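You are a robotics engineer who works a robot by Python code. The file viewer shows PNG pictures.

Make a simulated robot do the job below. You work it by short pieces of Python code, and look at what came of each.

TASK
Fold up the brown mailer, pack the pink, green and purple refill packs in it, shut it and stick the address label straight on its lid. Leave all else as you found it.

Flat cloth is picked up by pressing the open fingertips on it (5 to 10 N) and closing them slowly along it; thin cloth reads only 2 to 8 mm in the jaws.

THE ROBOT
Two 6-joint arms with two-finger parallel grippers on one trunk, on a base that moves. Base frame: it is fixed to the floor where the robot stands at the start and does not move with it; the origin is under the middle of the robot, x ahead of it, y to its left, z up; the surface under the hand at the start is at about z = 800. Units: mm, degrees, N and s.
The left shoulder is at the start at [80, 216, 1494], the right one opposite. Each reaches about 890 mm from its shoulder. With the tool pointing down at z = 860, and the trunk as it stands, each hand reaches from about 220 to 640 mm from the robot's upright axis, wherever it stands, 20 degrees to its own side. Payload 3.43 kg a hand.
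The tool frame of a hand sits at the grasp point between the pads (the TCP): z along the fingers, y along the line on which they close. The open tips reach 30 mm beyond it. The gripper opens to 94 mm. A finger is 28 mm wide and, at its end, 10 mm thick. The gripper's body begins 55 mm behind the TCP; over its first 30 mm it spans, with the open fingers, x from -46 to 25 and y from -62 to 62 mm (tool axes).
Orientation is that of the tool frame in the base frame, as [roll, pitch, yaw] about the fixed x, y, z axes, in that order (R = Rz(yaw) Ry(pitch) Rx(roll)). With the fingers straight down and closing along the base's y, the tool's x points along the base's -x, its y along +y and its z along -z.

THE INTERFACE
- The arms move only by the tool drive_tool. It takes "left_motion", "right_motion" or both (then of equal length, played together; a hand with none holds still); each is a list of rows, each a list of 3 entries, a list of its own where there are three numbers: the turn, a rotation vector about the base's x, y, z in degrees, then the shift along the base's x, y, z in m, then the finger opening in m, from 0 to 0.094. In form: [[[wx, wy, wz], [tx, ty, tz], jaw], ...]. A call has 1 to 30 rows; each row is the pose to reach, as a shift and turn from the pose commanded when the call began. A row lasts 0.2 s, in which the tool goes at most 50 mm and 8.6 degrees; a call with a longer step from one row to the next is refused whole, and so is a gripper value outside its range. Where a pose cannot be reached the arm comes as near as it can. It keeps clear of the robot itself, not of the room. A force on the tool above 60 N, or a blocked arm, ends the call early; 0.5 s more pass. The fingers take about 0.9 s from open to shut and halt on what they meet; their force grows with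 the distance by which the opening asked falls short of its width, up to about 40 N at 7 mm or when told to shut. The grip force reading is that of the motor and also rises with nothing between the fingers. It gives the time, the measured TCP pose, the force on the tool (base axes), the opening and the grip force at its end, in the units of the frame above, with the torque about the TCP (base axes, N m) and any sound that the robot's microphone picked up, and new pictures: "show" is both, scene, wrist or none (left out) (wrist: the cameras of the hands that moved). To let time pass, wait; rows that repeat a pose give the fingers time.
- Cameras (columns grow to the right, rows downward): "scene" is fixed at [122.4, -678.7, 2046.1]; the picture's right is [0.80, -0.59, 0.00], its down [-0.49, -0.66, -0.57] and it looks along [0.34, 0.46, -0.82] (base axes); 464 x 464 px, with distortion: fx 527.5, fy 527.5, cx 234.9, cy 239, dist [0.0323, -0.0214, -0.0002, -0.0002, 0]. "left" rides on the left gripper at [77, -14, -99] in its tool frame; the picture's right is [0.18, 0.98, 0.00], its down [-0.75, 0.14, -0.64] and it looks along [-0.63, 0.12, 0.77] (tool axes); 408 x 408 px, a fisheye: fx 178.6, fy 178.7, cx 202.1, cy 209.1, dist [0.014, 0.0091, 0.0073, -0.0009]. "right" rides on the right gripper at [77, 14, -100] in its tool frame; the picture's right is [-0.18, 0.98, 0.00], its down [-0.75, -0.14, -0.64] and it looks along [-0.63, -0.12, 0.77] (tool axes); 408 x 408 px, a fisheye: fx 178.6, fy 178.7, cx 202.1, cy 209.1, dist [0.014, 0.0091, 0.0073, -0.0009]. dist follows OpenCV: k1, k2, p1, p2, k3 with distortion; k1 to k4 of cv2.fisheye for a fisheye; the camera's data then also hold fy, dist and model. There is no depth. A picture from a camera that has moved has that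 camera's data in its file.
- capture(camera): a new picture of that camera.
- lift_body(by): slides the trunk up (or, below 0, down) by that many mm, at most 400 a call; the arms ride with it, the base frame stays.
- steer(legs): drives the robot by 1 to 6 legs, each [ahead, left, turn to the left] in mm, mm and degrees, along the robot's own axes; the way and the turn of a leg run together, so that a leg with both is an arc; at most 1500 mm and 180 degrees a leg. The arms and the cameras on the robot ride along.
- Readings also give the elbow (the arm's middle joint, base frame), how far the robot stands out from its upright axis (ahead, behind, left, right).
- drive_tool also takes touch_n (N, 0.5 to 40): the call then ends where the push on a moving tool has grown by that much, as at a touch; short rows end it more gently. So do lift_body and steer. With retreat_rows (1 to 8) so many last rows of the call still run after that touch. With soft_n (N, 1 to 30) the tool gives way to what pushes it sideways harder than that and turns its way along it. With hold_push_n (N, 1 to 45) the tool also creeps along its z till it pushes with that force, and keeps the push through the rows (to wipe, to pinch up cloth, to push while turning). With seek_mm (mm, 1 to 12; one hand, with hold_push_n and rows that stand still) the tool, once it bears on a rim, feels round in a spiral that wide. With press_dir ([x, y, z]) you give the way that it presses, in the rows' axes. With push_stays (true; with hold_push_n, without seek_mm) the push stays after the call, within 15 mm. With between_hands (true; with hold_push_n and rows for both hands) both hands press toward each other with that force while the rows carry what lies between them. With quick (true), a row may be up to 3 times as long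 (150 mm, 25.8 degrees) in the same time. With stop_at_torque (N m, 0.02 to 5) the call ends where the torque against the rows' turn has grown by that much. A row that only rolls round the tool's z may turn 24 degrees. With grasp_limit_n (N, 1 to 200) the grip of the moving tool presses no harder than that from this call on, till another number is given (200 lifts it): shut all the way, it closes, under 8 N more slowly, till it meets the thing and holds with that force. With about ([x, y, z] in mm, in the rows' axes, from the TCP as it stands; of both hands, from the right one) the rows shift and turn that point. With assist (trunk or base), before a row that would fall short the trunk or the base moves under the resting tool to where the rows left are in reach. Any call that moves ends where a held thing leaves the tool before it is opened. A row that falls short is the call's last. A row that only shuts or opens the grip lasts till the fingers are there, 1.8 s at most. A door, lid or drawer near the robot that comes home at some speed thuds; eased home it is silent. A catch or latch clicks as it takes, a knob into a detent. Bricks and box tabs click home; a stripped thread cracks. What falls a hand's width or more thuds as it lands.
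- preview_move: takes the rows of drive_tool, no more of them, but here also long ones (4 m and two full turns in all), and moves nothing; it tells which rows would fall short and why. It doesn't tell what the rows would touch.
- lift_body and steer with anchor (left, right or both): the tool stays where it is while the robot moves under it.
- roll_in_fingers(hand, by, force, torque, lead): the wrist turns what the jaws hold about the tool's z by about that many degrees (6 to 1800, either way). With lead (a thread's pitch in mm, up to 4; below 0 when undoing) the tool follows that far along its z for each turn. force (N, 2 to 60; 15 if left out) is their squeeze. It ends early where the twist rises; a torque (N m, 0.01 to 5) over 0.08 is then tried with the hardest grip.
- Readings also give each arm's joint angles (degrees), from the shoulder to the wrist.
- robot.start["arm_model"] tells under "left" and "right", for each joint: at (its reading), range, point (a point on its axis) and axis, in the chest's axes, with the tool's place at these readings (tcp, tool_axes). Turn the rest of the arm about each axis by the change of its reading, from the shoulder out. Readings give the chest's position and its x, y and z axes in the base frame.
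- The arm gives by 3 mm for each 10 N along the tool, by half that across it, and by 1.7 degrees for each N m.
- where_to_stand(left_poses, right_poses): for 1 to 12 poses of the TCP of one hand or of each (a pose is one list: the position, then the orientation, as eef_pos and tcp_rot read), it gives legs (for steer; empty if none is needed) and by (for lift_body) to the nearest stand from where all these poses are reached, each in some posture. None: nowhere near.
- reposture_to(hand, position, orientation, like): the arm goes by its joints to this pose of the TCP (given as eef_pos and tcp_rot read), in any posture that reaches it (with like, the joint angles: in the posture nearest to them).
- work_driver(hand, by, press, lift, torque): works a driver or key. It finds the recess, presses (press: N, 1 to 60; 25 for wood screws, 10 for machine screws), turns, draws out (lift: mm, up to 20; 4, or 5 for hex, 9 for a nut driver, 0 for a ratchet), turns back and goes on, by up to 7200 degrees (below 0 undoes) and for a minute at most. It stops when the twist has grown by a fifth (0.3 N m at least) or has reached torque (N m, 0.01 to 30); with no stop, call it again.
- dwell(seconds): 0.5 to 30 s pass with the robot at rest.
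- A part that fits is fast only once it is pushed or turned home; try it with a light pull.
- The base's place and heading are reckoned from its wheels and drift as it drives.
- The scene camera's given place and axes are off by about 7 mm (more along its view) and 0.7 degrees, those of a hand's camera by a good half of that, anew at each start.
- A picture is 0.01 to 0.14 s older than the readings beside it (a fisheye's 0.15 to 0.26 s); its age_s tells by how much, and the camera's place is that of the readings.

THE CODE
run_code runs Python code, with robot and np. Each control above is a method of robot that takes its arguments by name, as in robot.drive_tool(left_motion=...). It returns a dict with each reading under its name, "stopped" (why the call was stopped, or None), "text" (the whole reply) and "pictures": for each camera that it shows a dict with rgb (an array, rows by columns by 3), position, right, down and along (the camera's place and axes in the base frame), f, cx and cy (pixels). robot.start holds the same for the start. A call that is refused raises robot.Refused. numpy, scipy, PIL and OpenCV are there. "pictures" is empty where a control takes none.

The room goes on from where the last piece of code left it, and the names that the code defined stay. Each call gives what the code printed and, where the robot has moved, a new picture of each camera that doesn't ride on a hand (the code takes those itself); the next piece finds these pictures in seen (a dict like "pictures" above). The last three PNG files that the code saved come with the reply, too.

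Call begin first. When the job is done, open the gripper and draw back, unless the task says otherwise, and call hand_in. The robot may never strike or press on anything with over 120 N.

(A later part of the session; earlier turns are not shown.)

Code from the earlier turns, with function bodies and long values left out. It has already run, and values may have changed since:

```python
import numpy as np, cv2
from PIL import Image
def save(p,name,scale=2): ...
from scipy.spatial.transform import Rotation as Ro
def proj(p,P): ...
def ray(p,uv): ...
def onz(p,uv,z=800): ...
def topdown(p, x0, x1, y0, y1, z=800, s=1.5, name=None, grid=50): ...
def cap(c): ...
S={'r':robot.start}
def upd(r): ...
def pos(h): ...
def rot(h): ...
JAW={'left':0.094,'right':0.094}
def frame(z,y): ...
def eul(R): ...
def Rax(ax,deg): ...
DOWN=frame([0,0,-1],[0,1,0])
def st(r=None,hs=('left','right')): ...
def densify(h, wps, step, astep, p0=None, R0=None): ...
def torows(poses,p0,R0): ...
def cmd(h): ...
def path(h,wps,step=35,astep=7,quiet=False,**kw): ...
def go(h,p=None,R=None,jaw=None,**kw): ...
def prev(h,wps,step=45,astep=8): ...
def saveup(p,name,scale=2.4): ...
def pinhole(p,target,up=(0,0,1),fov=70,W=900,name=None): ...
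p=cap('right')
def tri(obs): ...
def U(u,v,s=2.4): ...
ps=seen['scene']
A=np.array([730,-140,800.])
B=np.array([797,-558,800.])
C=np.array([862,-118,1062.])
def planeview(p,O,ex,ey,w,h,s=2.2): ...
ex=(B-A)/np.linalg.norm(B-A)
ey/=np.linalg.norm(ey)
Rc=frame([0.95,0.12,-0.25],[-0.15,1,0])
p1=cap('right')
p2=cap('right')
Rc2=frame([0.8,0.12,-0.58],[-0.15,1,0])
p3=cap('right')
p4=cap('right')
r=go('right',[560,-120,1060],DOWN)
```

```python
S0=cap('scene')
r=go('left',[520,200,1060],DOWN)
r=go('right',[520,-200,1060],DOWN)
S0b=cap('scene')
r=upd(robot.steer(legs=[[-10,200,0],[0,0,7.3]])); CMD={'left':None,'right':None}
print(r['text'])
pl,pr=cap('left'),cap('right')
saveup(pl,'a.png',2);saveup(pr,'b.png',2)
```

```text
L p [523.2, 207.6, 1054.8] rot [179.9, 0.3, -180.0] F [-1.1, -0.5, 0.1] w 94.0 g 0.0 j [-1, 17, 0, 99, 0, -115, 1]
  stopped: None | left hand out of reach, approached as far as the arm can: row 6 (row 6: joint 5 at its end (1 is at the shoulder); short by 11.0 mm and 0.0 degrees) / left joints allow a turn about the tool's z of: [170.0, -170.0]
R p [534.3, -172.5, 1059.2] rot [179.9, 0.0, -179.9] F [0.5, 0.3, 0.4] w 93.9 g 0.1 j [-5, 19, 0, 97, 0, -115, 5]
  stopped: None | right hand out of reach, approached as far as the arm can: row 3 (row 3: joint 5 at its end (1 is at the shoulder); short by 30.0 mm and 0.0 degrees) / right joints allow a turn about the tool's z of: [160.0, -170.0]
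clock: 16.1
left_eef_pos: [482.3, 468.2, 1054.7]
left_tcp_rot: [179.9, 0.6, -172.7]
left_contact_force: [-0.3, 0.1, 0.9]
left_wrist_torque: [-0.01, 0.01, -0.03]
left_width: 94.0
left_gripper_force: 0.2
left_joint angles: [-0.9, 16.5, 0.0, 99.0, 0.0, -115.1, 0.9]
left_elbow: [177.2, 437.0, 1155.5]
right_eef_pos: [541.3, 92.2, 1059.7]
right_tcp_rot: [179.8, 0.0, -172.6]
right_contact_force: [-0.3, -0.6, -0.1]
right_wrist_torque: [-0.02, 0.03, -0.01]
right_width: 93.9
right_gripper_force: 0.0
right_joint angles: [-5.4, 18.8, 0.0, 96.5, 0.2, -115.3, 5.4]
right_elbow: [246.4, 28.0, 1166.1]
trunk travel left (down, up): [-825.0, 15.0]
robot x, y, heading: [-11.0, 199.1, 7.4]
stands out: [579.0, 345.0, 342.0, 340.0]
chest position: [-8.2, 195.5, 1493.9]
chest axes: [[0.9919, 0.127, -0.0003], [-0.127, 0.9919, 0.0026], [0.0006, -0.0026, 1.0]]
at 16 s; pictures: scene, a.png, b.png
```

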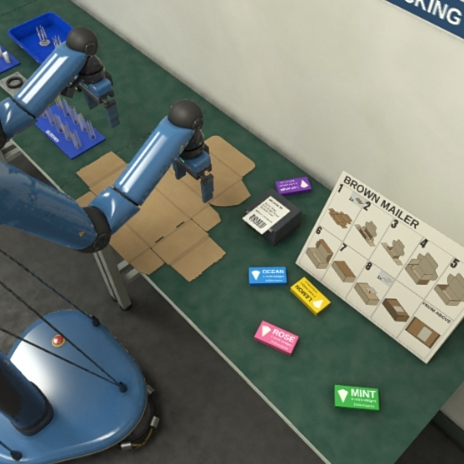

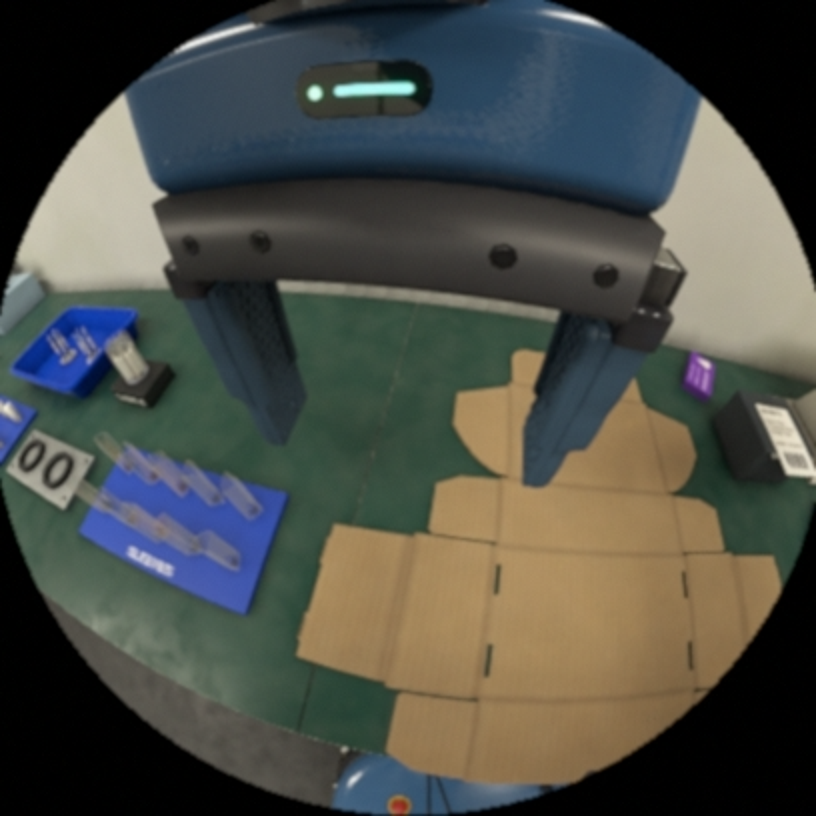

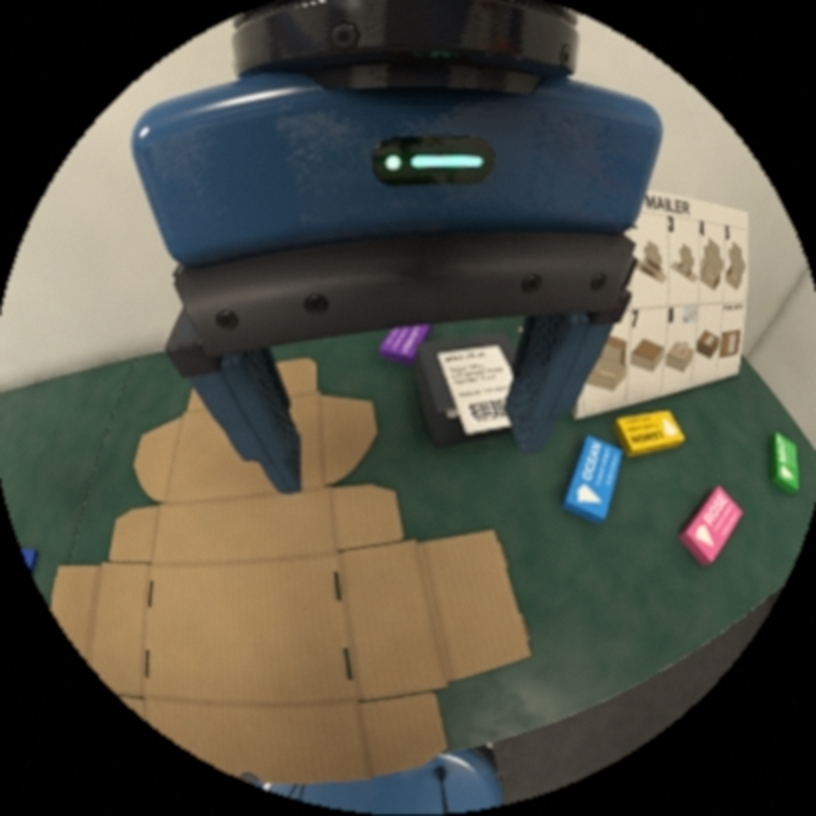

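```python
WR=Rax([0,0,1],7.3); WO=np.array([-11.,199.,0])
def toW(P): return (np.asarray(P,float)-WO)@WR
def toB(P): return np.asarray(P,float)@WR.T+WO
def pos(h): return toW(S['r'][h+'_eef_pos'])
def rot(h): return WR.T@Ro.from_euler('xyz',S['r'][h+'_tcp_rot'],degrees=True).as_matrix()
def force(h): return np.array(S['r'][h+'_contact_force'])@WR
def camW(p):
    q=dict(p); q['position']=toW(p['position'])
    for k in ('right','down','along'): q[k]=np.array(p[k])@WR
    return q
def cap(c): return camW(robot.capture(camera=c)['pictures'][c])
def torows(poses,p0,R0):
    return [[(WR@np.degrees(Ro.from_matrix(R@R0.T).as_rotvec())).tolist(),(WR@(p-p0)/1000).tolist(),float(j)] for p,R,j in poses]
def st(r=None,hs=('left','right')):
    r=r or S['r']
    for h in hs:
        R=rot(h)
        print(h[0].upper(),'p',np.round(pos(h),1).tolist(),'z',np.round(R[:,2],2).tolist(),'y',np.round(R[:,1],2).tolist(),'F',np.round(force(h),1).tolist(),'w',r[h+'_width'],'g',r[h+'_gripper_force'],'j',np.round(np.delete(r[h+'_joint angles'],2)).astype(int).tolist())
    extra=[l for l in r['text'].split('\n') if not any(l.startswith(k) for k in ('left_','right_','clock','trunk travel','robot x','stands out','chest')) and 'joints allow' not in l]
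    if r.get('stopped') or extra: print('  stopped:',r.get('stopped'),'|',' / '.join(extra))
AM=robot.start['arm_model']
def chest():
    r=S['r']; return toW(r['chest position']), WR.T@np.array(r['chest axes']).T
def fk(h,q,ch=None):
    m=AM[h]; T=np.eye(4); pts=[]
    for i in range(7):
        P=np.array(m['point'][i]); pts.append(T[:3,:3]@P+T[:3,3])
        if i==2: continue
        R=Rax(m['axis'][i],q[i]-m['at'][i]); M=np.eye(4); M[:3,:3]=R; M[:3,3]=P-R@P; T=T@M
    p=T[:3,:3]@np.array(m['tcp'])+T[:3,3]; R=T[:3,:3]@np.array(m['tool_axes']).T
    c,Rc=ch or chest()
    return Rc@p+c,Rc@R,np.array(pts)@Rc.T+c
from scipy.optimize import least_squares
IDX=[0,1,3,4,5,6]
def ik(h,p,R,q0=None,ch=None):
    q0=np.array(S['r'][h+'_joint angles'] if q0 is None else q0,float); rg=np.array(AM[h]['range'])[IDX]
    ch=ch or chest()
    def f(x):
        q=np.zeros(7); q[IDX]=x; a,b,_=fk(h,q,ch)
        return np.r_[a-p,np.degrees(Ro.from_matrix(b@R.T).as_rotvec())*3]
    s=least_squares(f,np.clip(q0[IDX],rg[:,0]+.01,rg[:,1]-.01),bounds=(rg[:,0],rg[:,1]),max_nfev=60)
    q=np.zeros(7); q[IDX]=s.x; return q,float(np.linalg.norm(s.fun))
for h in ('left','right'):
    a,b,_=fk(h,S['r'][h+'_joint angles']); print(a-pos(h),np.degrees(Ro.from_matrix(b@rot(h).T).as_rotvec()))
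pl,pr=cap('left'),cap('right')
topdown(pl,330,900,-150,450,z=803,s=1.7,name='a.png')
topdown(pr,330,900,-350,250,z=803,s=1.7,name='b.png')
st()
```

```text
[0.81024491 1.63444081 1.29394301] [ 0.04968596  0.19718003 -0.00437481]
[ 0.40801197  1.20886734 -0.01817072] [ 0.13463446  0.01403181 -0.01823181]
L p [523.5, 204.3, 1054.7] z [0.01, 0.0, -1.0] y [-0.0, 1.0, 0.0] F [-0.3, 0.1, 0.9] w 94.0 g 0.2 j [-1, 16, 99, 0, -115, 1]
R p [534.3, -176.1, 1059.7] z [-0.0, 0.0, -1.0] y [-0.0, 1.0, 0.0] F [-0.4, -0.6, -0.1] w 93.9 g 0.0 j [-5, 19, 96, 0, -115, 5]
at 16 s; pictures: a.png, b.png
```

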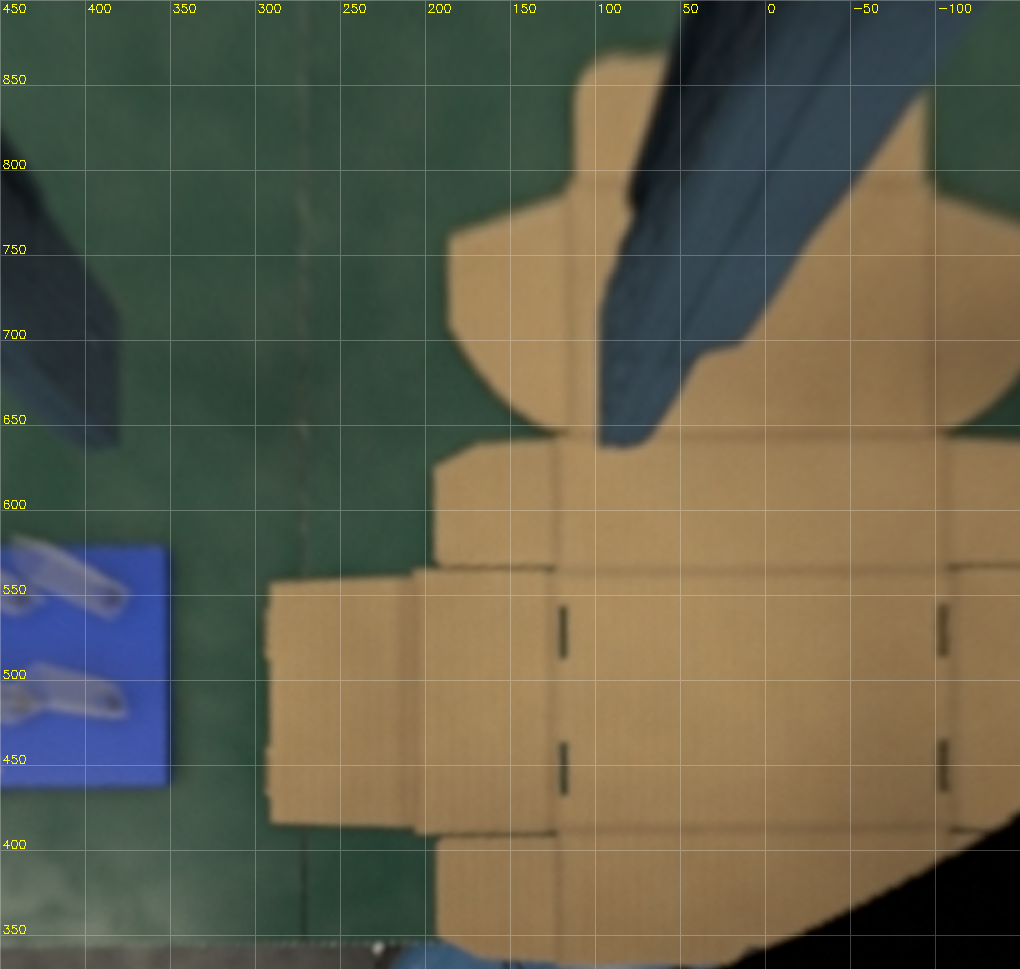

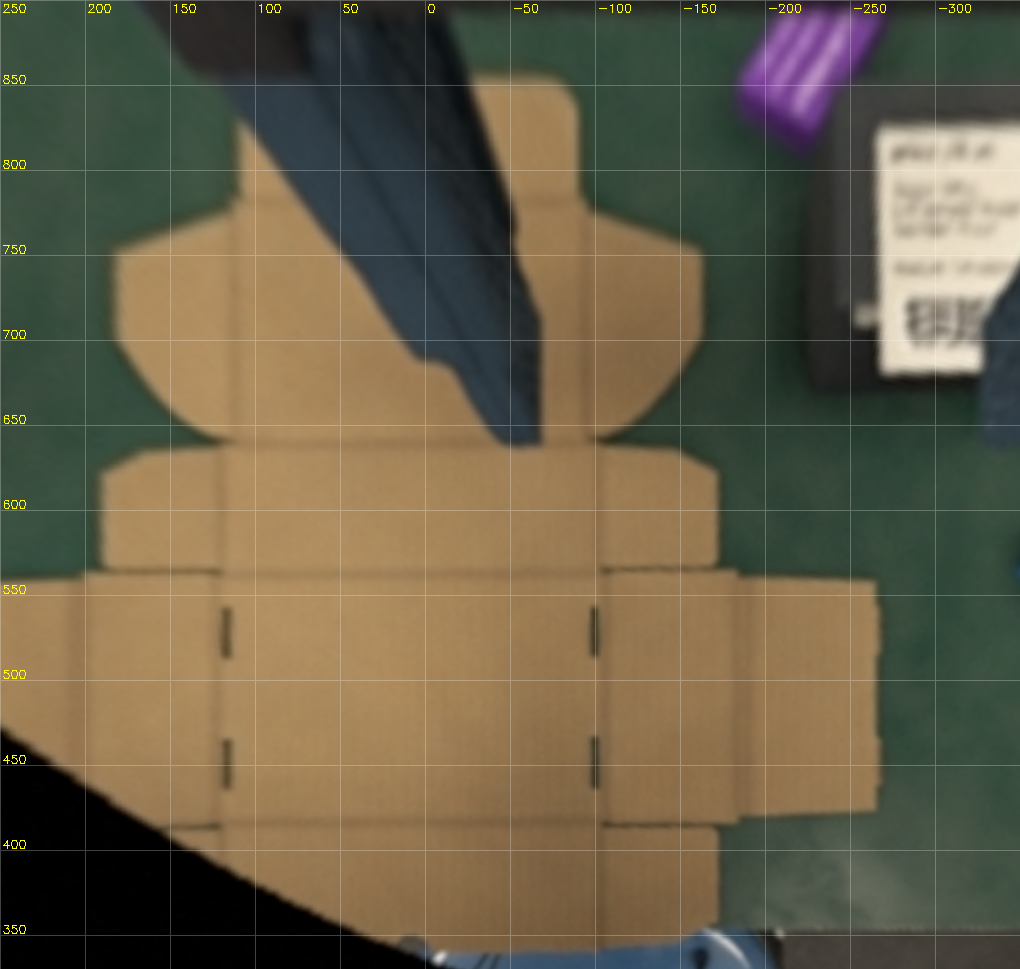

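```python
CMD={'left':None,'right':None}
def touch(h,d,n=3,step=4,**kw):
    p0,R0=cmd(h); return go(h,p0+np.array(d,float),None,step=step,touch_n=n,**kw)
def wait(s=0.6):
    r=upd(robot.dwell(seconds=s)); return r
r=go('right',[460,-320,900],DOWN,0)
r=go('right',[460,-320,850],DOWN,0)
r=touch('right',[0,0,-35],3,2)
wait();st(hs=('right',))
pl=cap('left')
r=path('right',[([460,-320,870],DOWN,0),([490,-40,870],DOWN,0),([490,-40,845],DOWN,0)])
r=touch('right',[0,0,-25],3,1.5)
wait();st(hs=('right',))
saveup(cap('right'),'a.png')
r=go('right',[490,-40,860])
```

```text
R p [459.4, -317.1, 901.1] z [-0.0, 0.0, -1.0] y [-0.0, 1.0, 0.0] F [-0.2, -0.7, 0.1] w 0.1 g 30.6 j [15, 6, 85, 0, -91, -15]
R p [460.9, -317.3, 849.7] z [-0.01, -0.0, -1.0] y [-0.0, 1.0, -0.0] F [0.0, -0.5, -0.4] w 0.1 g 31.3 j [15, 8, 74, 0, -82, -15]
R p [459.8, -317.1, 830.6] z [-0.0, -0.0, -1.0] y [-0.0, 1.0, -0.0] F [-0.4, -0.8, 0.8] w 0.1 g 31.5 j [15, 9, 69, 0, -78, -15]
  stopped: stopped in row 12 (right hand): the force on the tool changed by as much as was asked; the commanded pose now lies on the row's line, as far along as the tool got | stopped in row 12 (right hand): the force on the tool changed by as much as was asked; the commanded pose now lies on the row's line, as far along as the tool got
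R p [459.8, -317.1, 830.6] z [-0.0, -0.0, -1.0] y [-0.0, 1.0, -0.0] F [0.1, 0.1, 0.6] w 0.1 g 31.1 j [15, 9, 69, 0, -78, -15]
R p [489.7, -39.9, 843.5] z [0.0, 0.0, -1.0] y [0.01, 1.0, 0.0] F [-0.3, 0.3, 0.6] w 0.1 g 31.4 j [-23, 17, 59, 0, -76, 24]
R p [490.3, -41.2, 832.6] z [0.0, 0.0, -1.0] y [0.01, 1.0, 0.0] F [0.6, 0.2, 0.2] w 0.1 g 30.7 j [-23, 18, 56, 0, -74, 24]
  stopped: stopped in row 9 (right hand): the force on the tool changed by as much as was asked; the commanded pose now lies on the row's line, as far along as the tool got | stopped in row 9 (right hand): the force on the tool changed by as much as was asked; the commanded pose now lies on the row's line, as far along as the tool got
R p [490.3, -41.2, 832.6] z [0.0, 0.0, -1.0] y [0.01, 1.0, 0.0] F [-0.8, -0.2, 1.0] w 0.1 g 31.3 j [-23, 18, 56, 0, -74, 24]
R p [490.0, -38.7, 860.7] z [0.0, 0.0, -1.0] y [0.01, 1.0, 0.0] F [1.1, 0.5, 0.2] w 0.1 g 31.3 j [-23, 16, 64, 0, -80, 24]
at 29 s; pictures: scene, a.png
```

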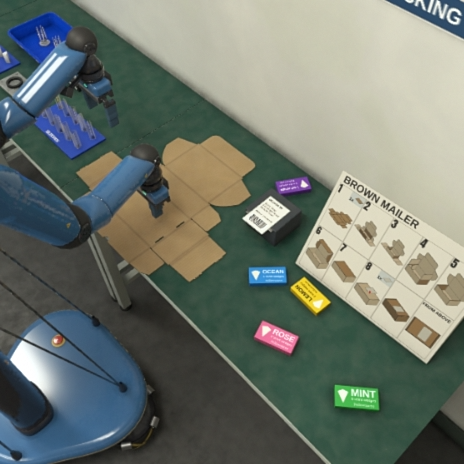

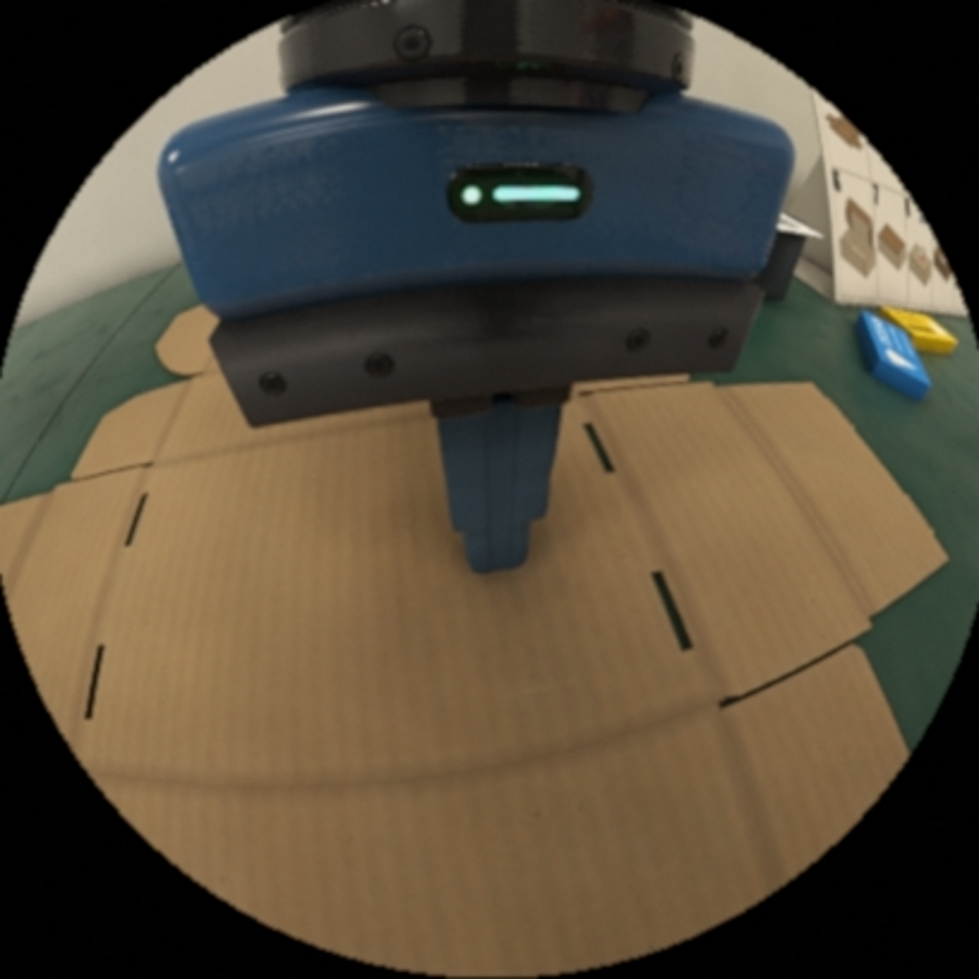

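```python
def free(h,p=None,R=None,jaw=None,**kw):
    CMD[h]=None; return go(h,p,R,jaw,**kw)
def fpath(h,wps,**kw):
    CMD[h]=None; return path(h,wps,**kw)
def fine(h,p,R=None,n=2,tol=0.7):
    R=cmd(h)[1] if R is None else R
    for i in range(n):
        if np.linalg.norm(pos(h)-p)<tol: break
        free(h,p,R,quiet=True)
    CMD[h]=(np.array(p,float),R); st(hs=(h,))
def Rd(yaw=0,pitch=0,roll=0):
    # down-pointing tool, yawed about z, then fingers leaned forward (pitch>0) and to the left (roll>0)
    return Rax([1,0,0],roll)@Rax([0,1,0],-pitch)@Rax([0,0,1],yaw)@DOWN
def shot(h):
    wait(0.5); p=cap(h); p['tp']=pos(h); p['tR']=rot(h); return p
V={'left':[],'right':[]}
free('left',[480,330,1020],Rd(),0,quiet=True)
views=[([520,0,900],Rd(0)),([560,10,960],Rd(0,10)),([510,40,920],Rd(45)),([500,50,900],Rd(85)),([510,-30,920],Rd(-45)),([490,-30,900],Rd(-80)),([450,-60,930],Rd(20,-10,10)),([540,10,880],Rd(0,-15))]
for p_,R_ in views:
    q,e=ik('right',np.array(p_,float),R_)
    if e>2: print('skip',p_,e); continue
    free('right',p_,R_,quiet=True); V['right'].append(shot('right'))
free('right',[480,-300,1000],Rd(),0)
for p_,R_ in views:
    M=np.diag([1,-1,1]); p_=M@np.array(p_,float)+[0,20,0]; R_=M@R_@M
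    q,e=ik('left',p_,R_)
    if e>2: print('skip',p_,e); continue
    free('left',p_,R_,quiet=True); V['left'].append(shot('left'))
free('left',[480,300,1000],Rd(),0)
for h,n in (('left','a.png'),('right','b.png')):
    ims=[topdown(p,390,590,-150,170,z=802,s=1.2,grid=0) for p in V[h]]
    while len(ims)<9: ims.append(ims[0]*0)
    Image.fromarray(np.vstack([np.hstack(ims[i:i+3]) for i in (0,3,6)])).save(n)
```

```text
skip [540, 10, 880] 8.171532483595506
R p [480.2, -301.2, 1001.6] z [-0.0, 0.0, -1.0] y [-0.0, 1.0, 0.0] F [-0.3, -0.3, 0.7] w 0.1 g 31.2 j [12, 9, 99, 0, -108, -12]
skip [540.  10. 880.] 5.2679453909584675
L p [478.9, 300.4, 1001.4] z [0.0, -0.0, -1.0] y [0.0, 1.0, -0.0] F [-0.2, -0.6, -0.1] w 0.0 g 29.4 j [12, 9, 99, 0, -108, -12]
at 72 s; pictures: scene, a.png, b.png
```

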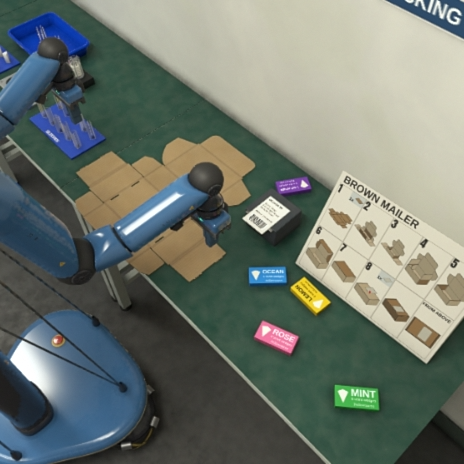

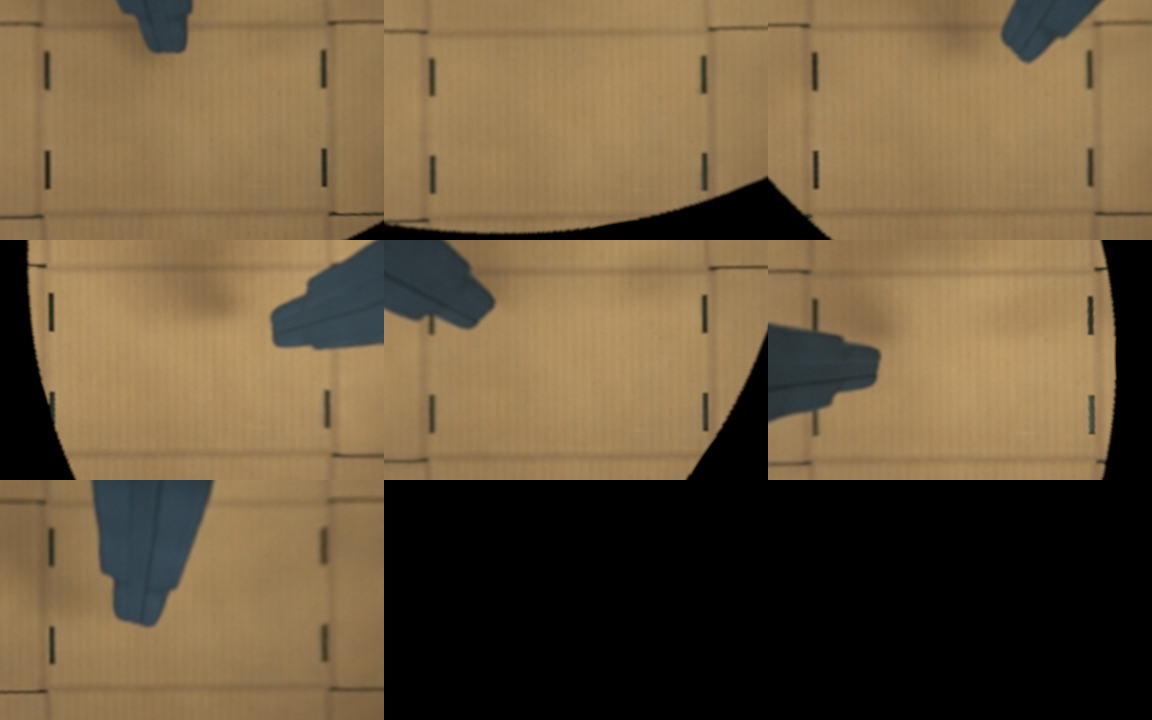

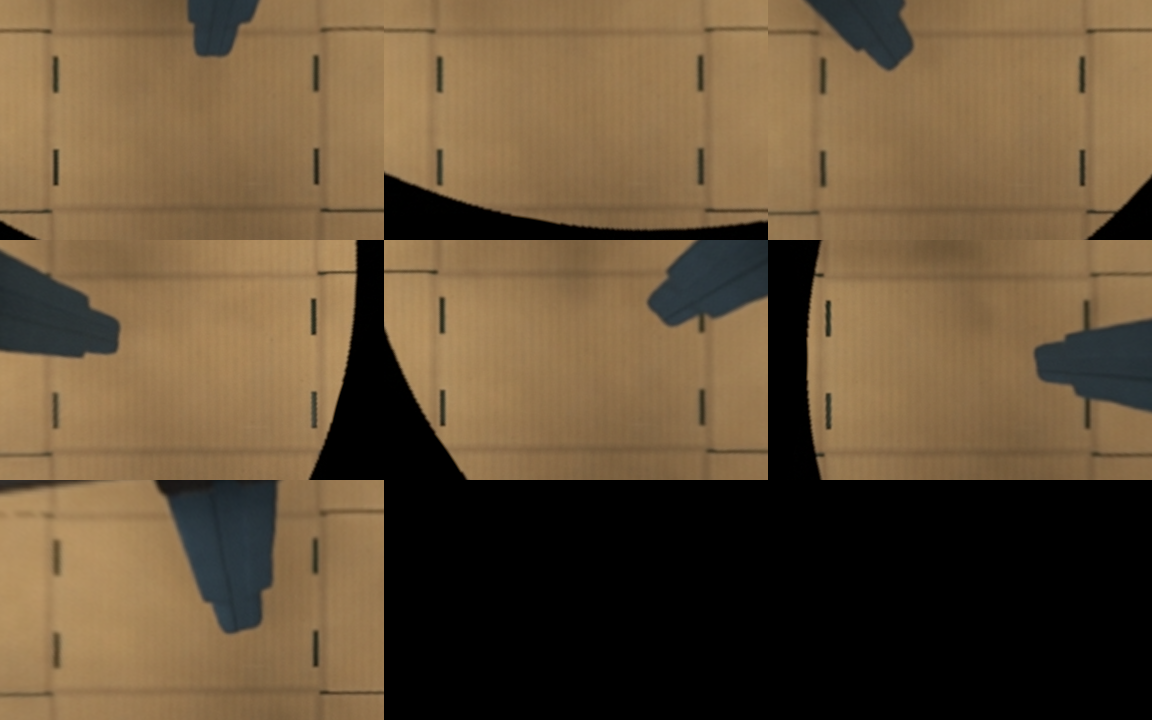

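```python
exp=np.array([[530,124],[450,124],[530,-95],[450,-95]],float)
def slots(p):
    s=3; out={}
    for i,(x,y) in enumerate(exp):
        im=topdown(p,x-26,x+26,y-14,y+14,z=801,s=s,grid=0).astype(float)[:,:,0]
        bg=np.median(im); m=(im<bg*0.68).astype(np.uint8)
        n,lab,stt,cen=cv2.connectedComponentsWithStats(m)
        for k in range(1,n):
            X,Y,w,hh,a=stt[k]
            if 26*s<hh<36*s and w<9*s and X>0 and Y>0 and X+w<im.shape[1] and Y+hh<im.shape[0] and im.min()>5:
                out[i]=proj(p,[x+26-cen[k][1]/s,y+14-cen[k][0]/s,801])[0]
    return out
OBS=[(h,p,slots(p)) for h in V for p in V[h]]
print([len(o[2]) for o in OBS])
def corr(p,c):
    q=dict(p); Rc=np.stack([p['right'],p['down'],p['along']],1)
    q['position']=p['position']+Rc@c[:3]; R2=Rc@Ro.from_rotvec(np.radians(c[3:6])).as_matrix()
    q['right'],q['down'],q['along']=R2.T; return q
def res(x):
    P=np.c_[x[12:].reshape(4,2),np.full(4,801.)]; o=[]
    for h,p,ob in OBS:
        q=corr(p,x[:6] if h=='left' else x[6:12])
        for i,uv in ob.items(): o+=list(proj(q,P[i])[0]-uv)
    return np.r_[o,x[:3]/15,x[6:9]/15,x[3:6]/2,x[9:12]/2]
s=least_squares(res,np.r_[np.zeros(12),exp.ravel()]); print(np.round(s.x,2),np.sqrt(np.mean(s.fun**2)))
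CAL={'left':s.x[:6],'right':s.x[6:12],'scene':np.zeros(6)}
def cap(c): return corr(camW(robot.capture(camera=c)['pictures'][c]),CAL[c])
SL=np.c_[s.x[12:].reshape(4,2),np.full(4,801.)]
pl,pr=cap('left'),cap('right')
topdown(corr(V['right'][1],CAL['right']),380,900,-290,320,z=802,s=1.9,name='a.png')
topdown(pl,320,620,100,480,z=802,s=2.5,name='b.png')
topdown(pr,320,620,-400,-20,z=802,s=2.5,name='c.png')
```

```text
[4, 3, 4, 2, 2, 2, 4, 4, 3, 4, 2, 2, 0, 4]
[-1.4100e+00 -8.6600e+00  7.9600e+00 -3.8000e-01 -1.3000e-01  1.7000e-01
 -3.6000e-01 -2.9900e+00 -3.1100e+00 -5.1000e-01 -2.1000e-01 -5.0000e-02
  5.2640e+02  1.2355e+02  4.4804e+02  1.2331e+02  5.2693e+02 -9.4630e+01
  4.4869e+02 -9.5040e+01] 0.36809148559121524
at 72 s; pictures: a.png, b.png, c.png
```

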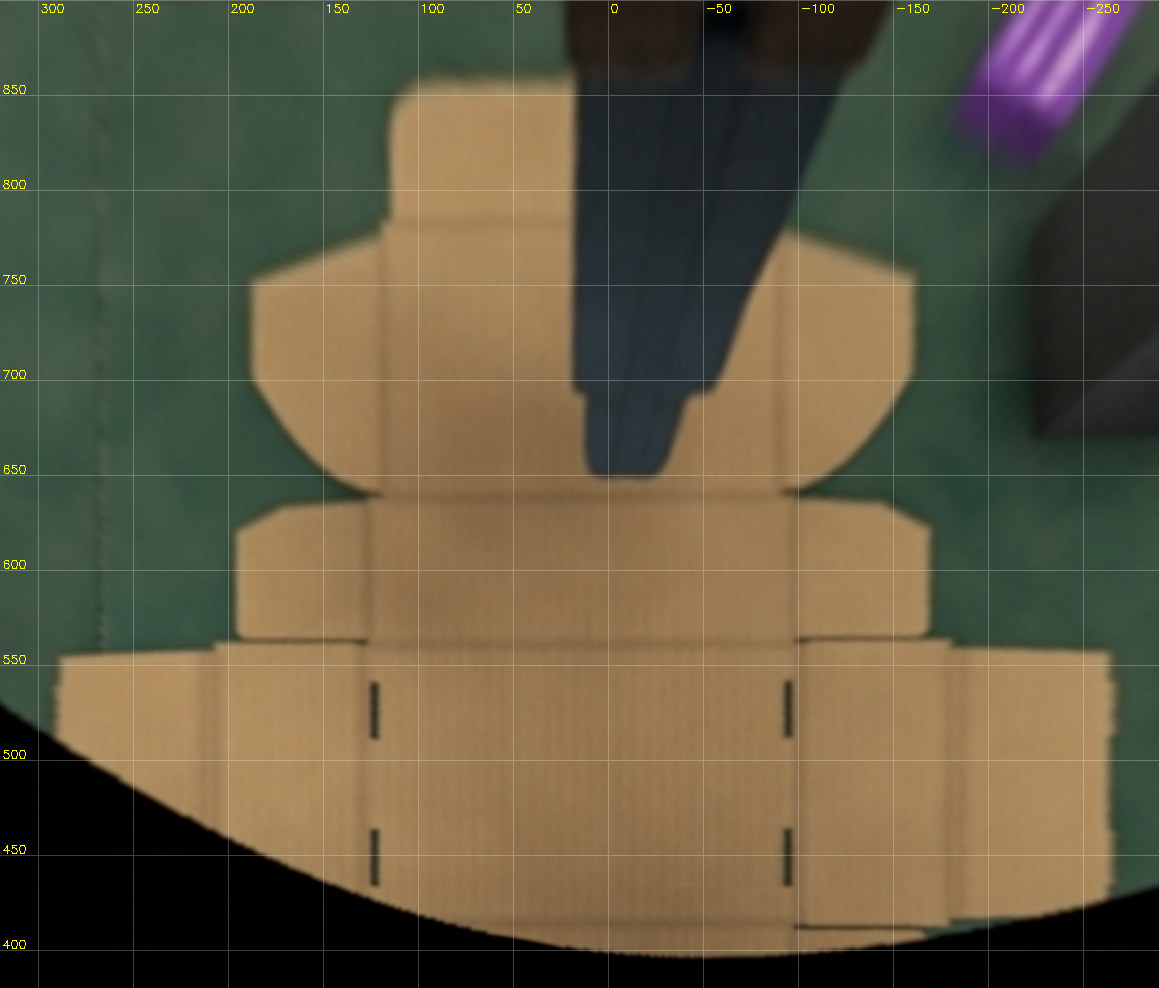

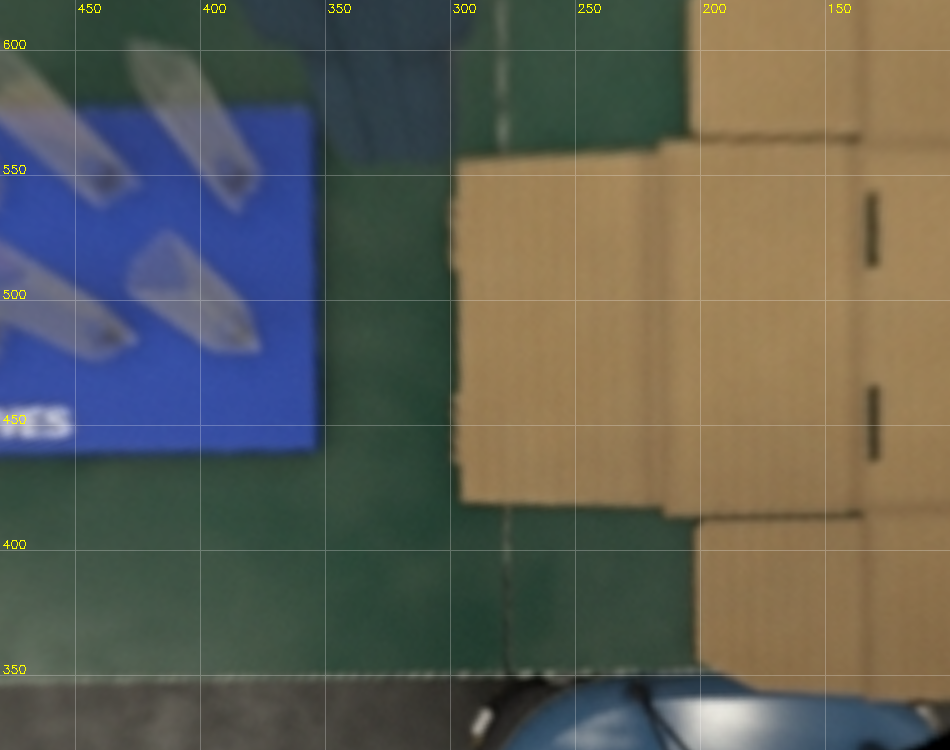

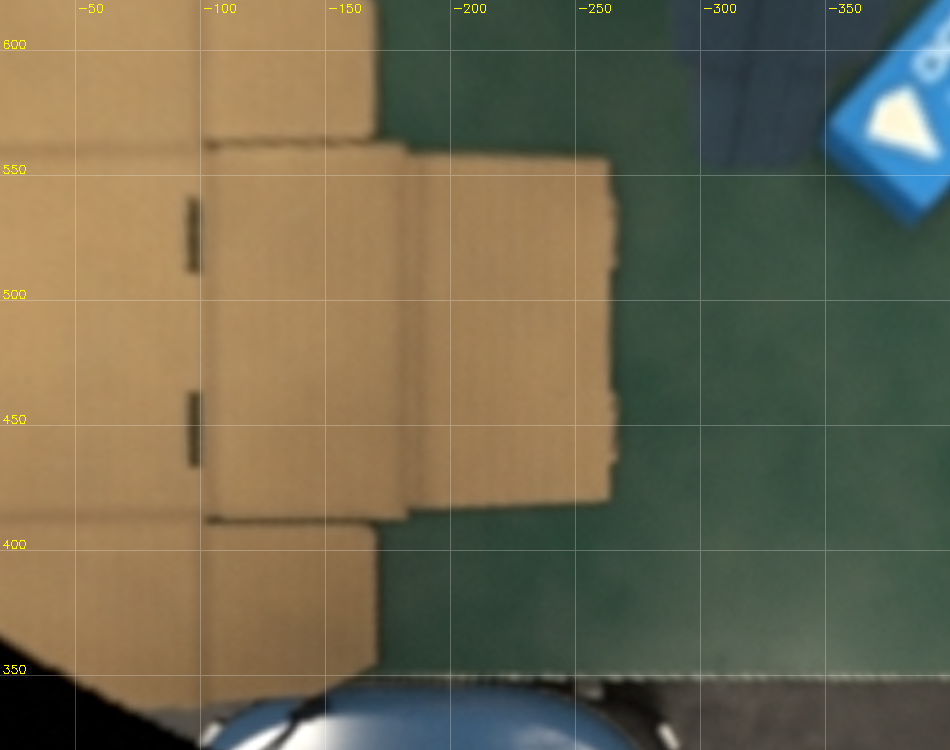

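```python
def shot(h,w=0.5):
    if w: wait(w)
    return cap(h)
def press(h,n=10,stay=True):
    j=JAW[h]; kw={'push_stays':True} if stay else {}
    r=upd(robot.drive_tool(**{h+'_motion':[[[0,0,0],[0,0,0],j]]*5},hold_push_n=n,**kw)); CMD[h]=None; st(r,(h,)); return r
def tcp_for(pt,R,off=(0,0,30)): return np.array(pt,float)-R@np.array(off,float)
Rh=Rd(-20,0,-10)
fpath('left',[([520,120,930],Rh,0),(tcp_for([520,70,815],Rh),Rh,0)])
touch('left',[0,0,-20],3,2); press('left',10)
Rp=Rd(0,55)
for pt in ([320,-45,860],[335,-45,785],[452,-45,850]):
    print(ik('right',tcp_for(pt,Rp,(-14,0,30)),Rp))
```

```text
L p [521.1, 73.7, 843.9] z [-0.0, -0.18, -0.98] y [0.34, 0.92, -0.16] F [0.7, -0.3, -0.6] w 0.0 g 29.4 j [-14, 19, 56, 10, -73, -10]
L p [521.1, 74.1, 835.1] z [-0.0, -0.18, -0.98] y [0.34, 0.92, -0.17] F [-0.2, 0.2, 1.0] w 0.0 g 29.5 j [-14, 20, 53, 10, -71, -10]
  stopped: stopped in row 7 (left hand): the force on the tool changed by as much as was asked; the commanded pose now lies on the row's line, as far along as the tool got | stopped in row 7 (left hand): the force on the tool changed by as much as was asked; the commanded pose now lies on the row's line, as far along as the tool got
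L p [519.9, 73.0, 833.6] z [-0.0, -0.17, -0.98] y [0.34, 0.92, -0.16] F [-1.6, 2.9, 10.2] w 0.0 g 29.2 j [-14, 20, 52, 10, -70, -10]
(array([-77.45688773, -21.82387062,   0.        ,  88.19503649,
       -60.34657961, -66.8606993 , 103.45813048]), 2.458462081865937e-13)
(array([-72.80254478, -13.30437939,   0.        ,  65.17306161,
       -68.86365156, -56.9808767 , 116.34164981]), 2.24084510116983e-12)
(array([-45.22911809, -11.46578694,   0.        ,  78.29618223,
       -62.60687073, -40.89485321,  85.64866599]), 4.858374272438613e-13)
at 77 s; pictures: scene
```

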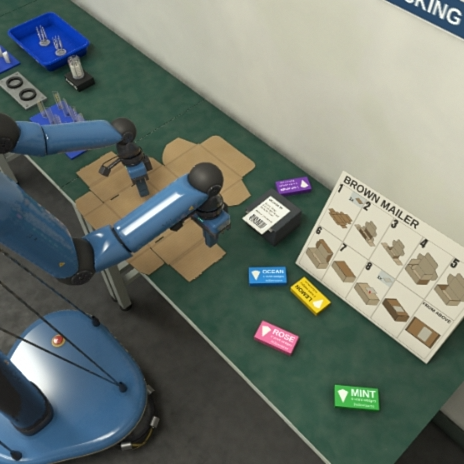

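```python
TIPC=np.array([[sx*14,sy*10,30] for sx in (-1,1) for sy in (-1,1)],float)
def corner(R,n):
    return TIPC[np.argmax(TIPC@R.T@np.array(n,float))]
Rp=frame([0.58,0.5,-0.62],[0,1,0])
for pt in ([320,-30,860],[335,-30,785],[452,-30,850]):
    q,e=ik('right',tcp_for(pt,Rp,(-14,0,30)),Rp); print(np.round(q),round(e,1),np.round(fk('right',q)[2][[3,5]]).tolist())
print(np.round(TIPC@Rp.T,1))
wp=[(tcp_for([400,-120,900],Rp,(-14,0,30)),Rp,0),(tcp_for([325,-30,860],Rp,(-14,0,30)),Rp,0),(tcp_for([322,-30,800],Rp,(-14,0,30)),Rp,0)]
print(prev('right',wp))
fpath('right',wp)
pr=shot('right');pl=cap('left'); st()
saveup(pr,'a.png');saveup(pl,'b.png')
```

```text
[-37. -32.   0.  97.  13. -14.  13.] 0.0 [[-46.0, -312.0, 1167.0], [171.0, -149.0, 998.0]]
[-33. -23.   0.  75.  74.  -7. -50.] 0.0 [[-7.0, -273.0, 1146.0], [186.0, -149.0, 923.0]]
[-17. -14.   0.  84.  43. -28. -26.] 0.0 [[31.0, -232.0, 1134.0], [303.0, -149.0, 988.0]]
[[ 31.4   6.6 -13. ]
 [ 24.4  23.8  -5.6]
 [ 10.9   6.6 -32.1]
 [  4.   23.8 -24.7]]
every row is in reach
R p [295.5, -45.5, 808.5] z [0.59, 0.5, -0.63] y [-0.35, 0.86, 0.36] F [0.9, -1.0, -0.6] w 0.1 g 31.2 j [-36, -26, 80, 41, -6, -16]
L p [519.9, 73.0, 833.6] z [-0.0, -0.17, -0.98] y [0.34, 0.92, -0.16] F [-0.7, 2.3, 8.9] w 0.0 g 29.3 j [-14, 20, 52, 10, -70, -10]
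R p [295.5, -45.7, 808.7] z [0.59, 0.5, -0.63] y [-0.35, 0.86, 0.37] F [0.1, 0.8, 1.1] w 0.1 g 31.2 j [-36, -26, 81, 41, -6, -16]
at 81 s; pictures: scene, a.png, b.png
```

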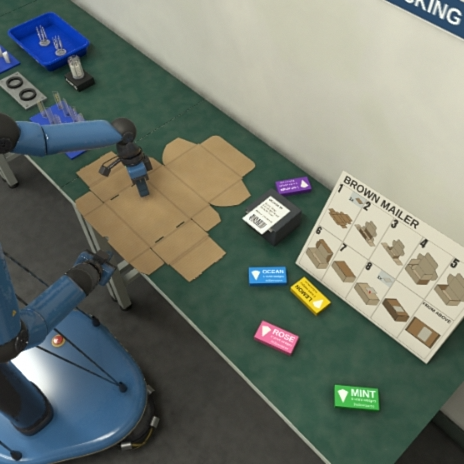

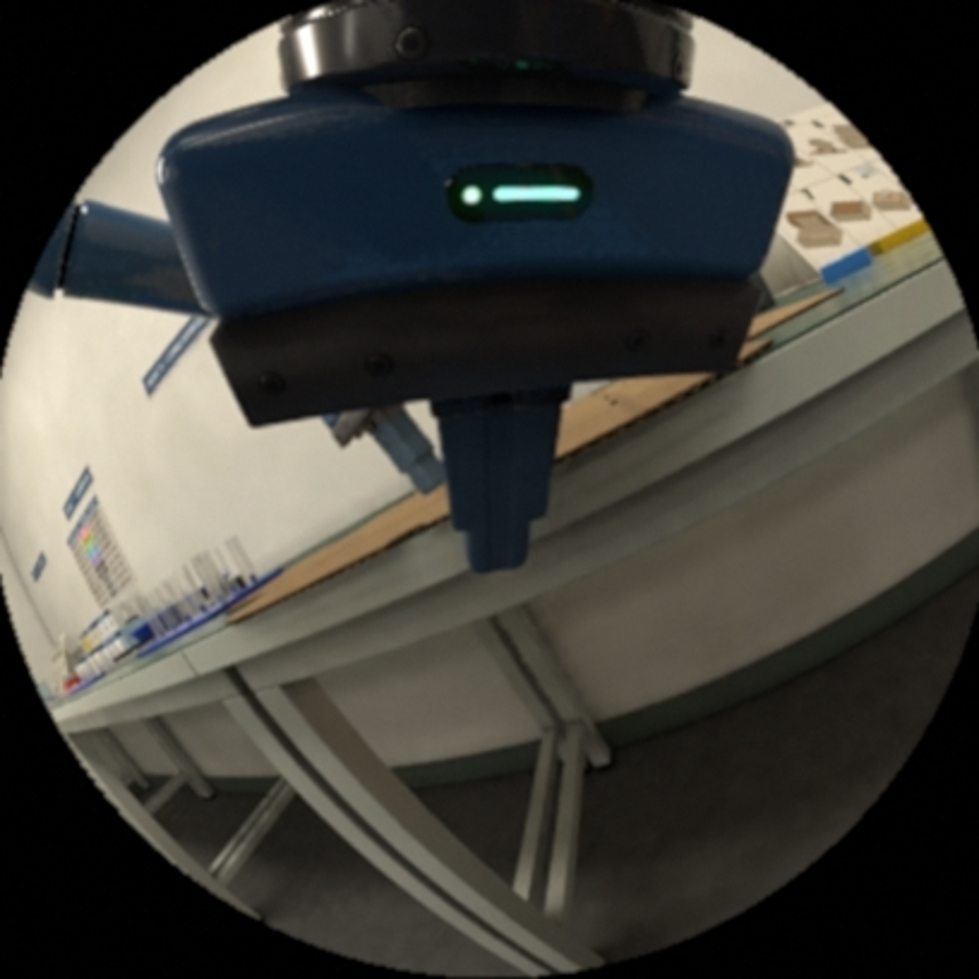

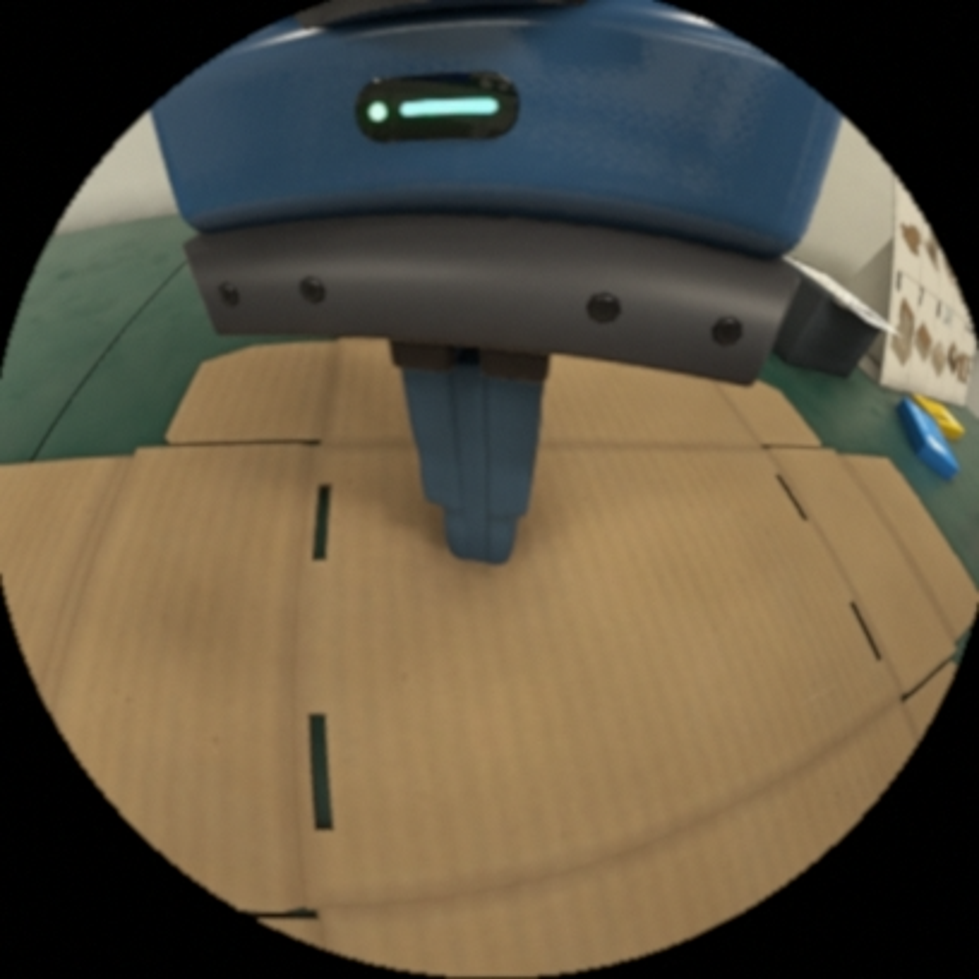

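```python
pinhole(pr,[450,-200,800],fov=50,name='c.png')
def arcpose(H,e0,n0,th,r,R,along=(0,0,0)):
    t=np.radians(th); e=np.array(e0)*np.cos(t)+np.array(n0)*np.sin(t); n=-np.array(e0)*np.sin(t)+np.array(n0)*np.cos(t)
    P=np.array(H,float)+e*r-n*1.0
    c=TIPC@R.T; d=c@n; w=np.exp((d-d.max())/1.5); w/=w.sum()
    off=w@c; off=off+n*(d.max()-off@n)
    return P-off
c0=(-14,-10,30)
fpath('right',[(tcp_for([325,-35,778],Rp,c0),Rp,0)])
go('right',tcp_for([345,-35,778],Rp,c0),step=4,touch_n=3)
go('right',tcp_for([345,-35,806],Rp,c0),step=4)
wait(1);st()
saveup(cap('right'),'a.png');saveup(cap('left'),'b.png')
```

```text
R p [292.4, -40.4, 792.2] z [0.59, 0.51, -0.63] y [-0.35, 0.86, 0.37] F [0.2, 0.5, -0.3] w 0.1 g 31.4 j [-37, -25, 78, 50, -4, -23]
R p [311.5, -41.5, 790.7] z [0.59, 0.51, -0.62] y [-0.35, 0.86, 0.38] F [0.4, 1.1, 0.9] w 0.1 g 30.8 j [-32, -23, 77, 63, -8, -40]
R p [312.7, -42.2, 818.6] z [0.59, 0.51, -0.63] y [-0.35, 0.86, 0.38] F [-0.7, -1.3, -2.3] w 0.1 g 31.2 j [-32, -26, 85, 39, -11, -15]
L p [520.1, 72.5, 833.6] z [-0.0, -0.17, -0.98] y [0.34, 0.92, -0.16] F [-0.1, 2.3, 9.3] w 0.0 g 29.1 j [-14, 20, 55, 10, -73, -9]
R p [312.8, -42.2, 818.7] z [0.59, 0.51, -0.63] y [-0.35, 0.86, 0.37] F [-1.4, -0.4, -1.8] w 0.1 g 31.3 j [-32, -26, 85, 39, -11, -15]
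at 86 s; pictures: scene, c.png, a.png, b.png
```

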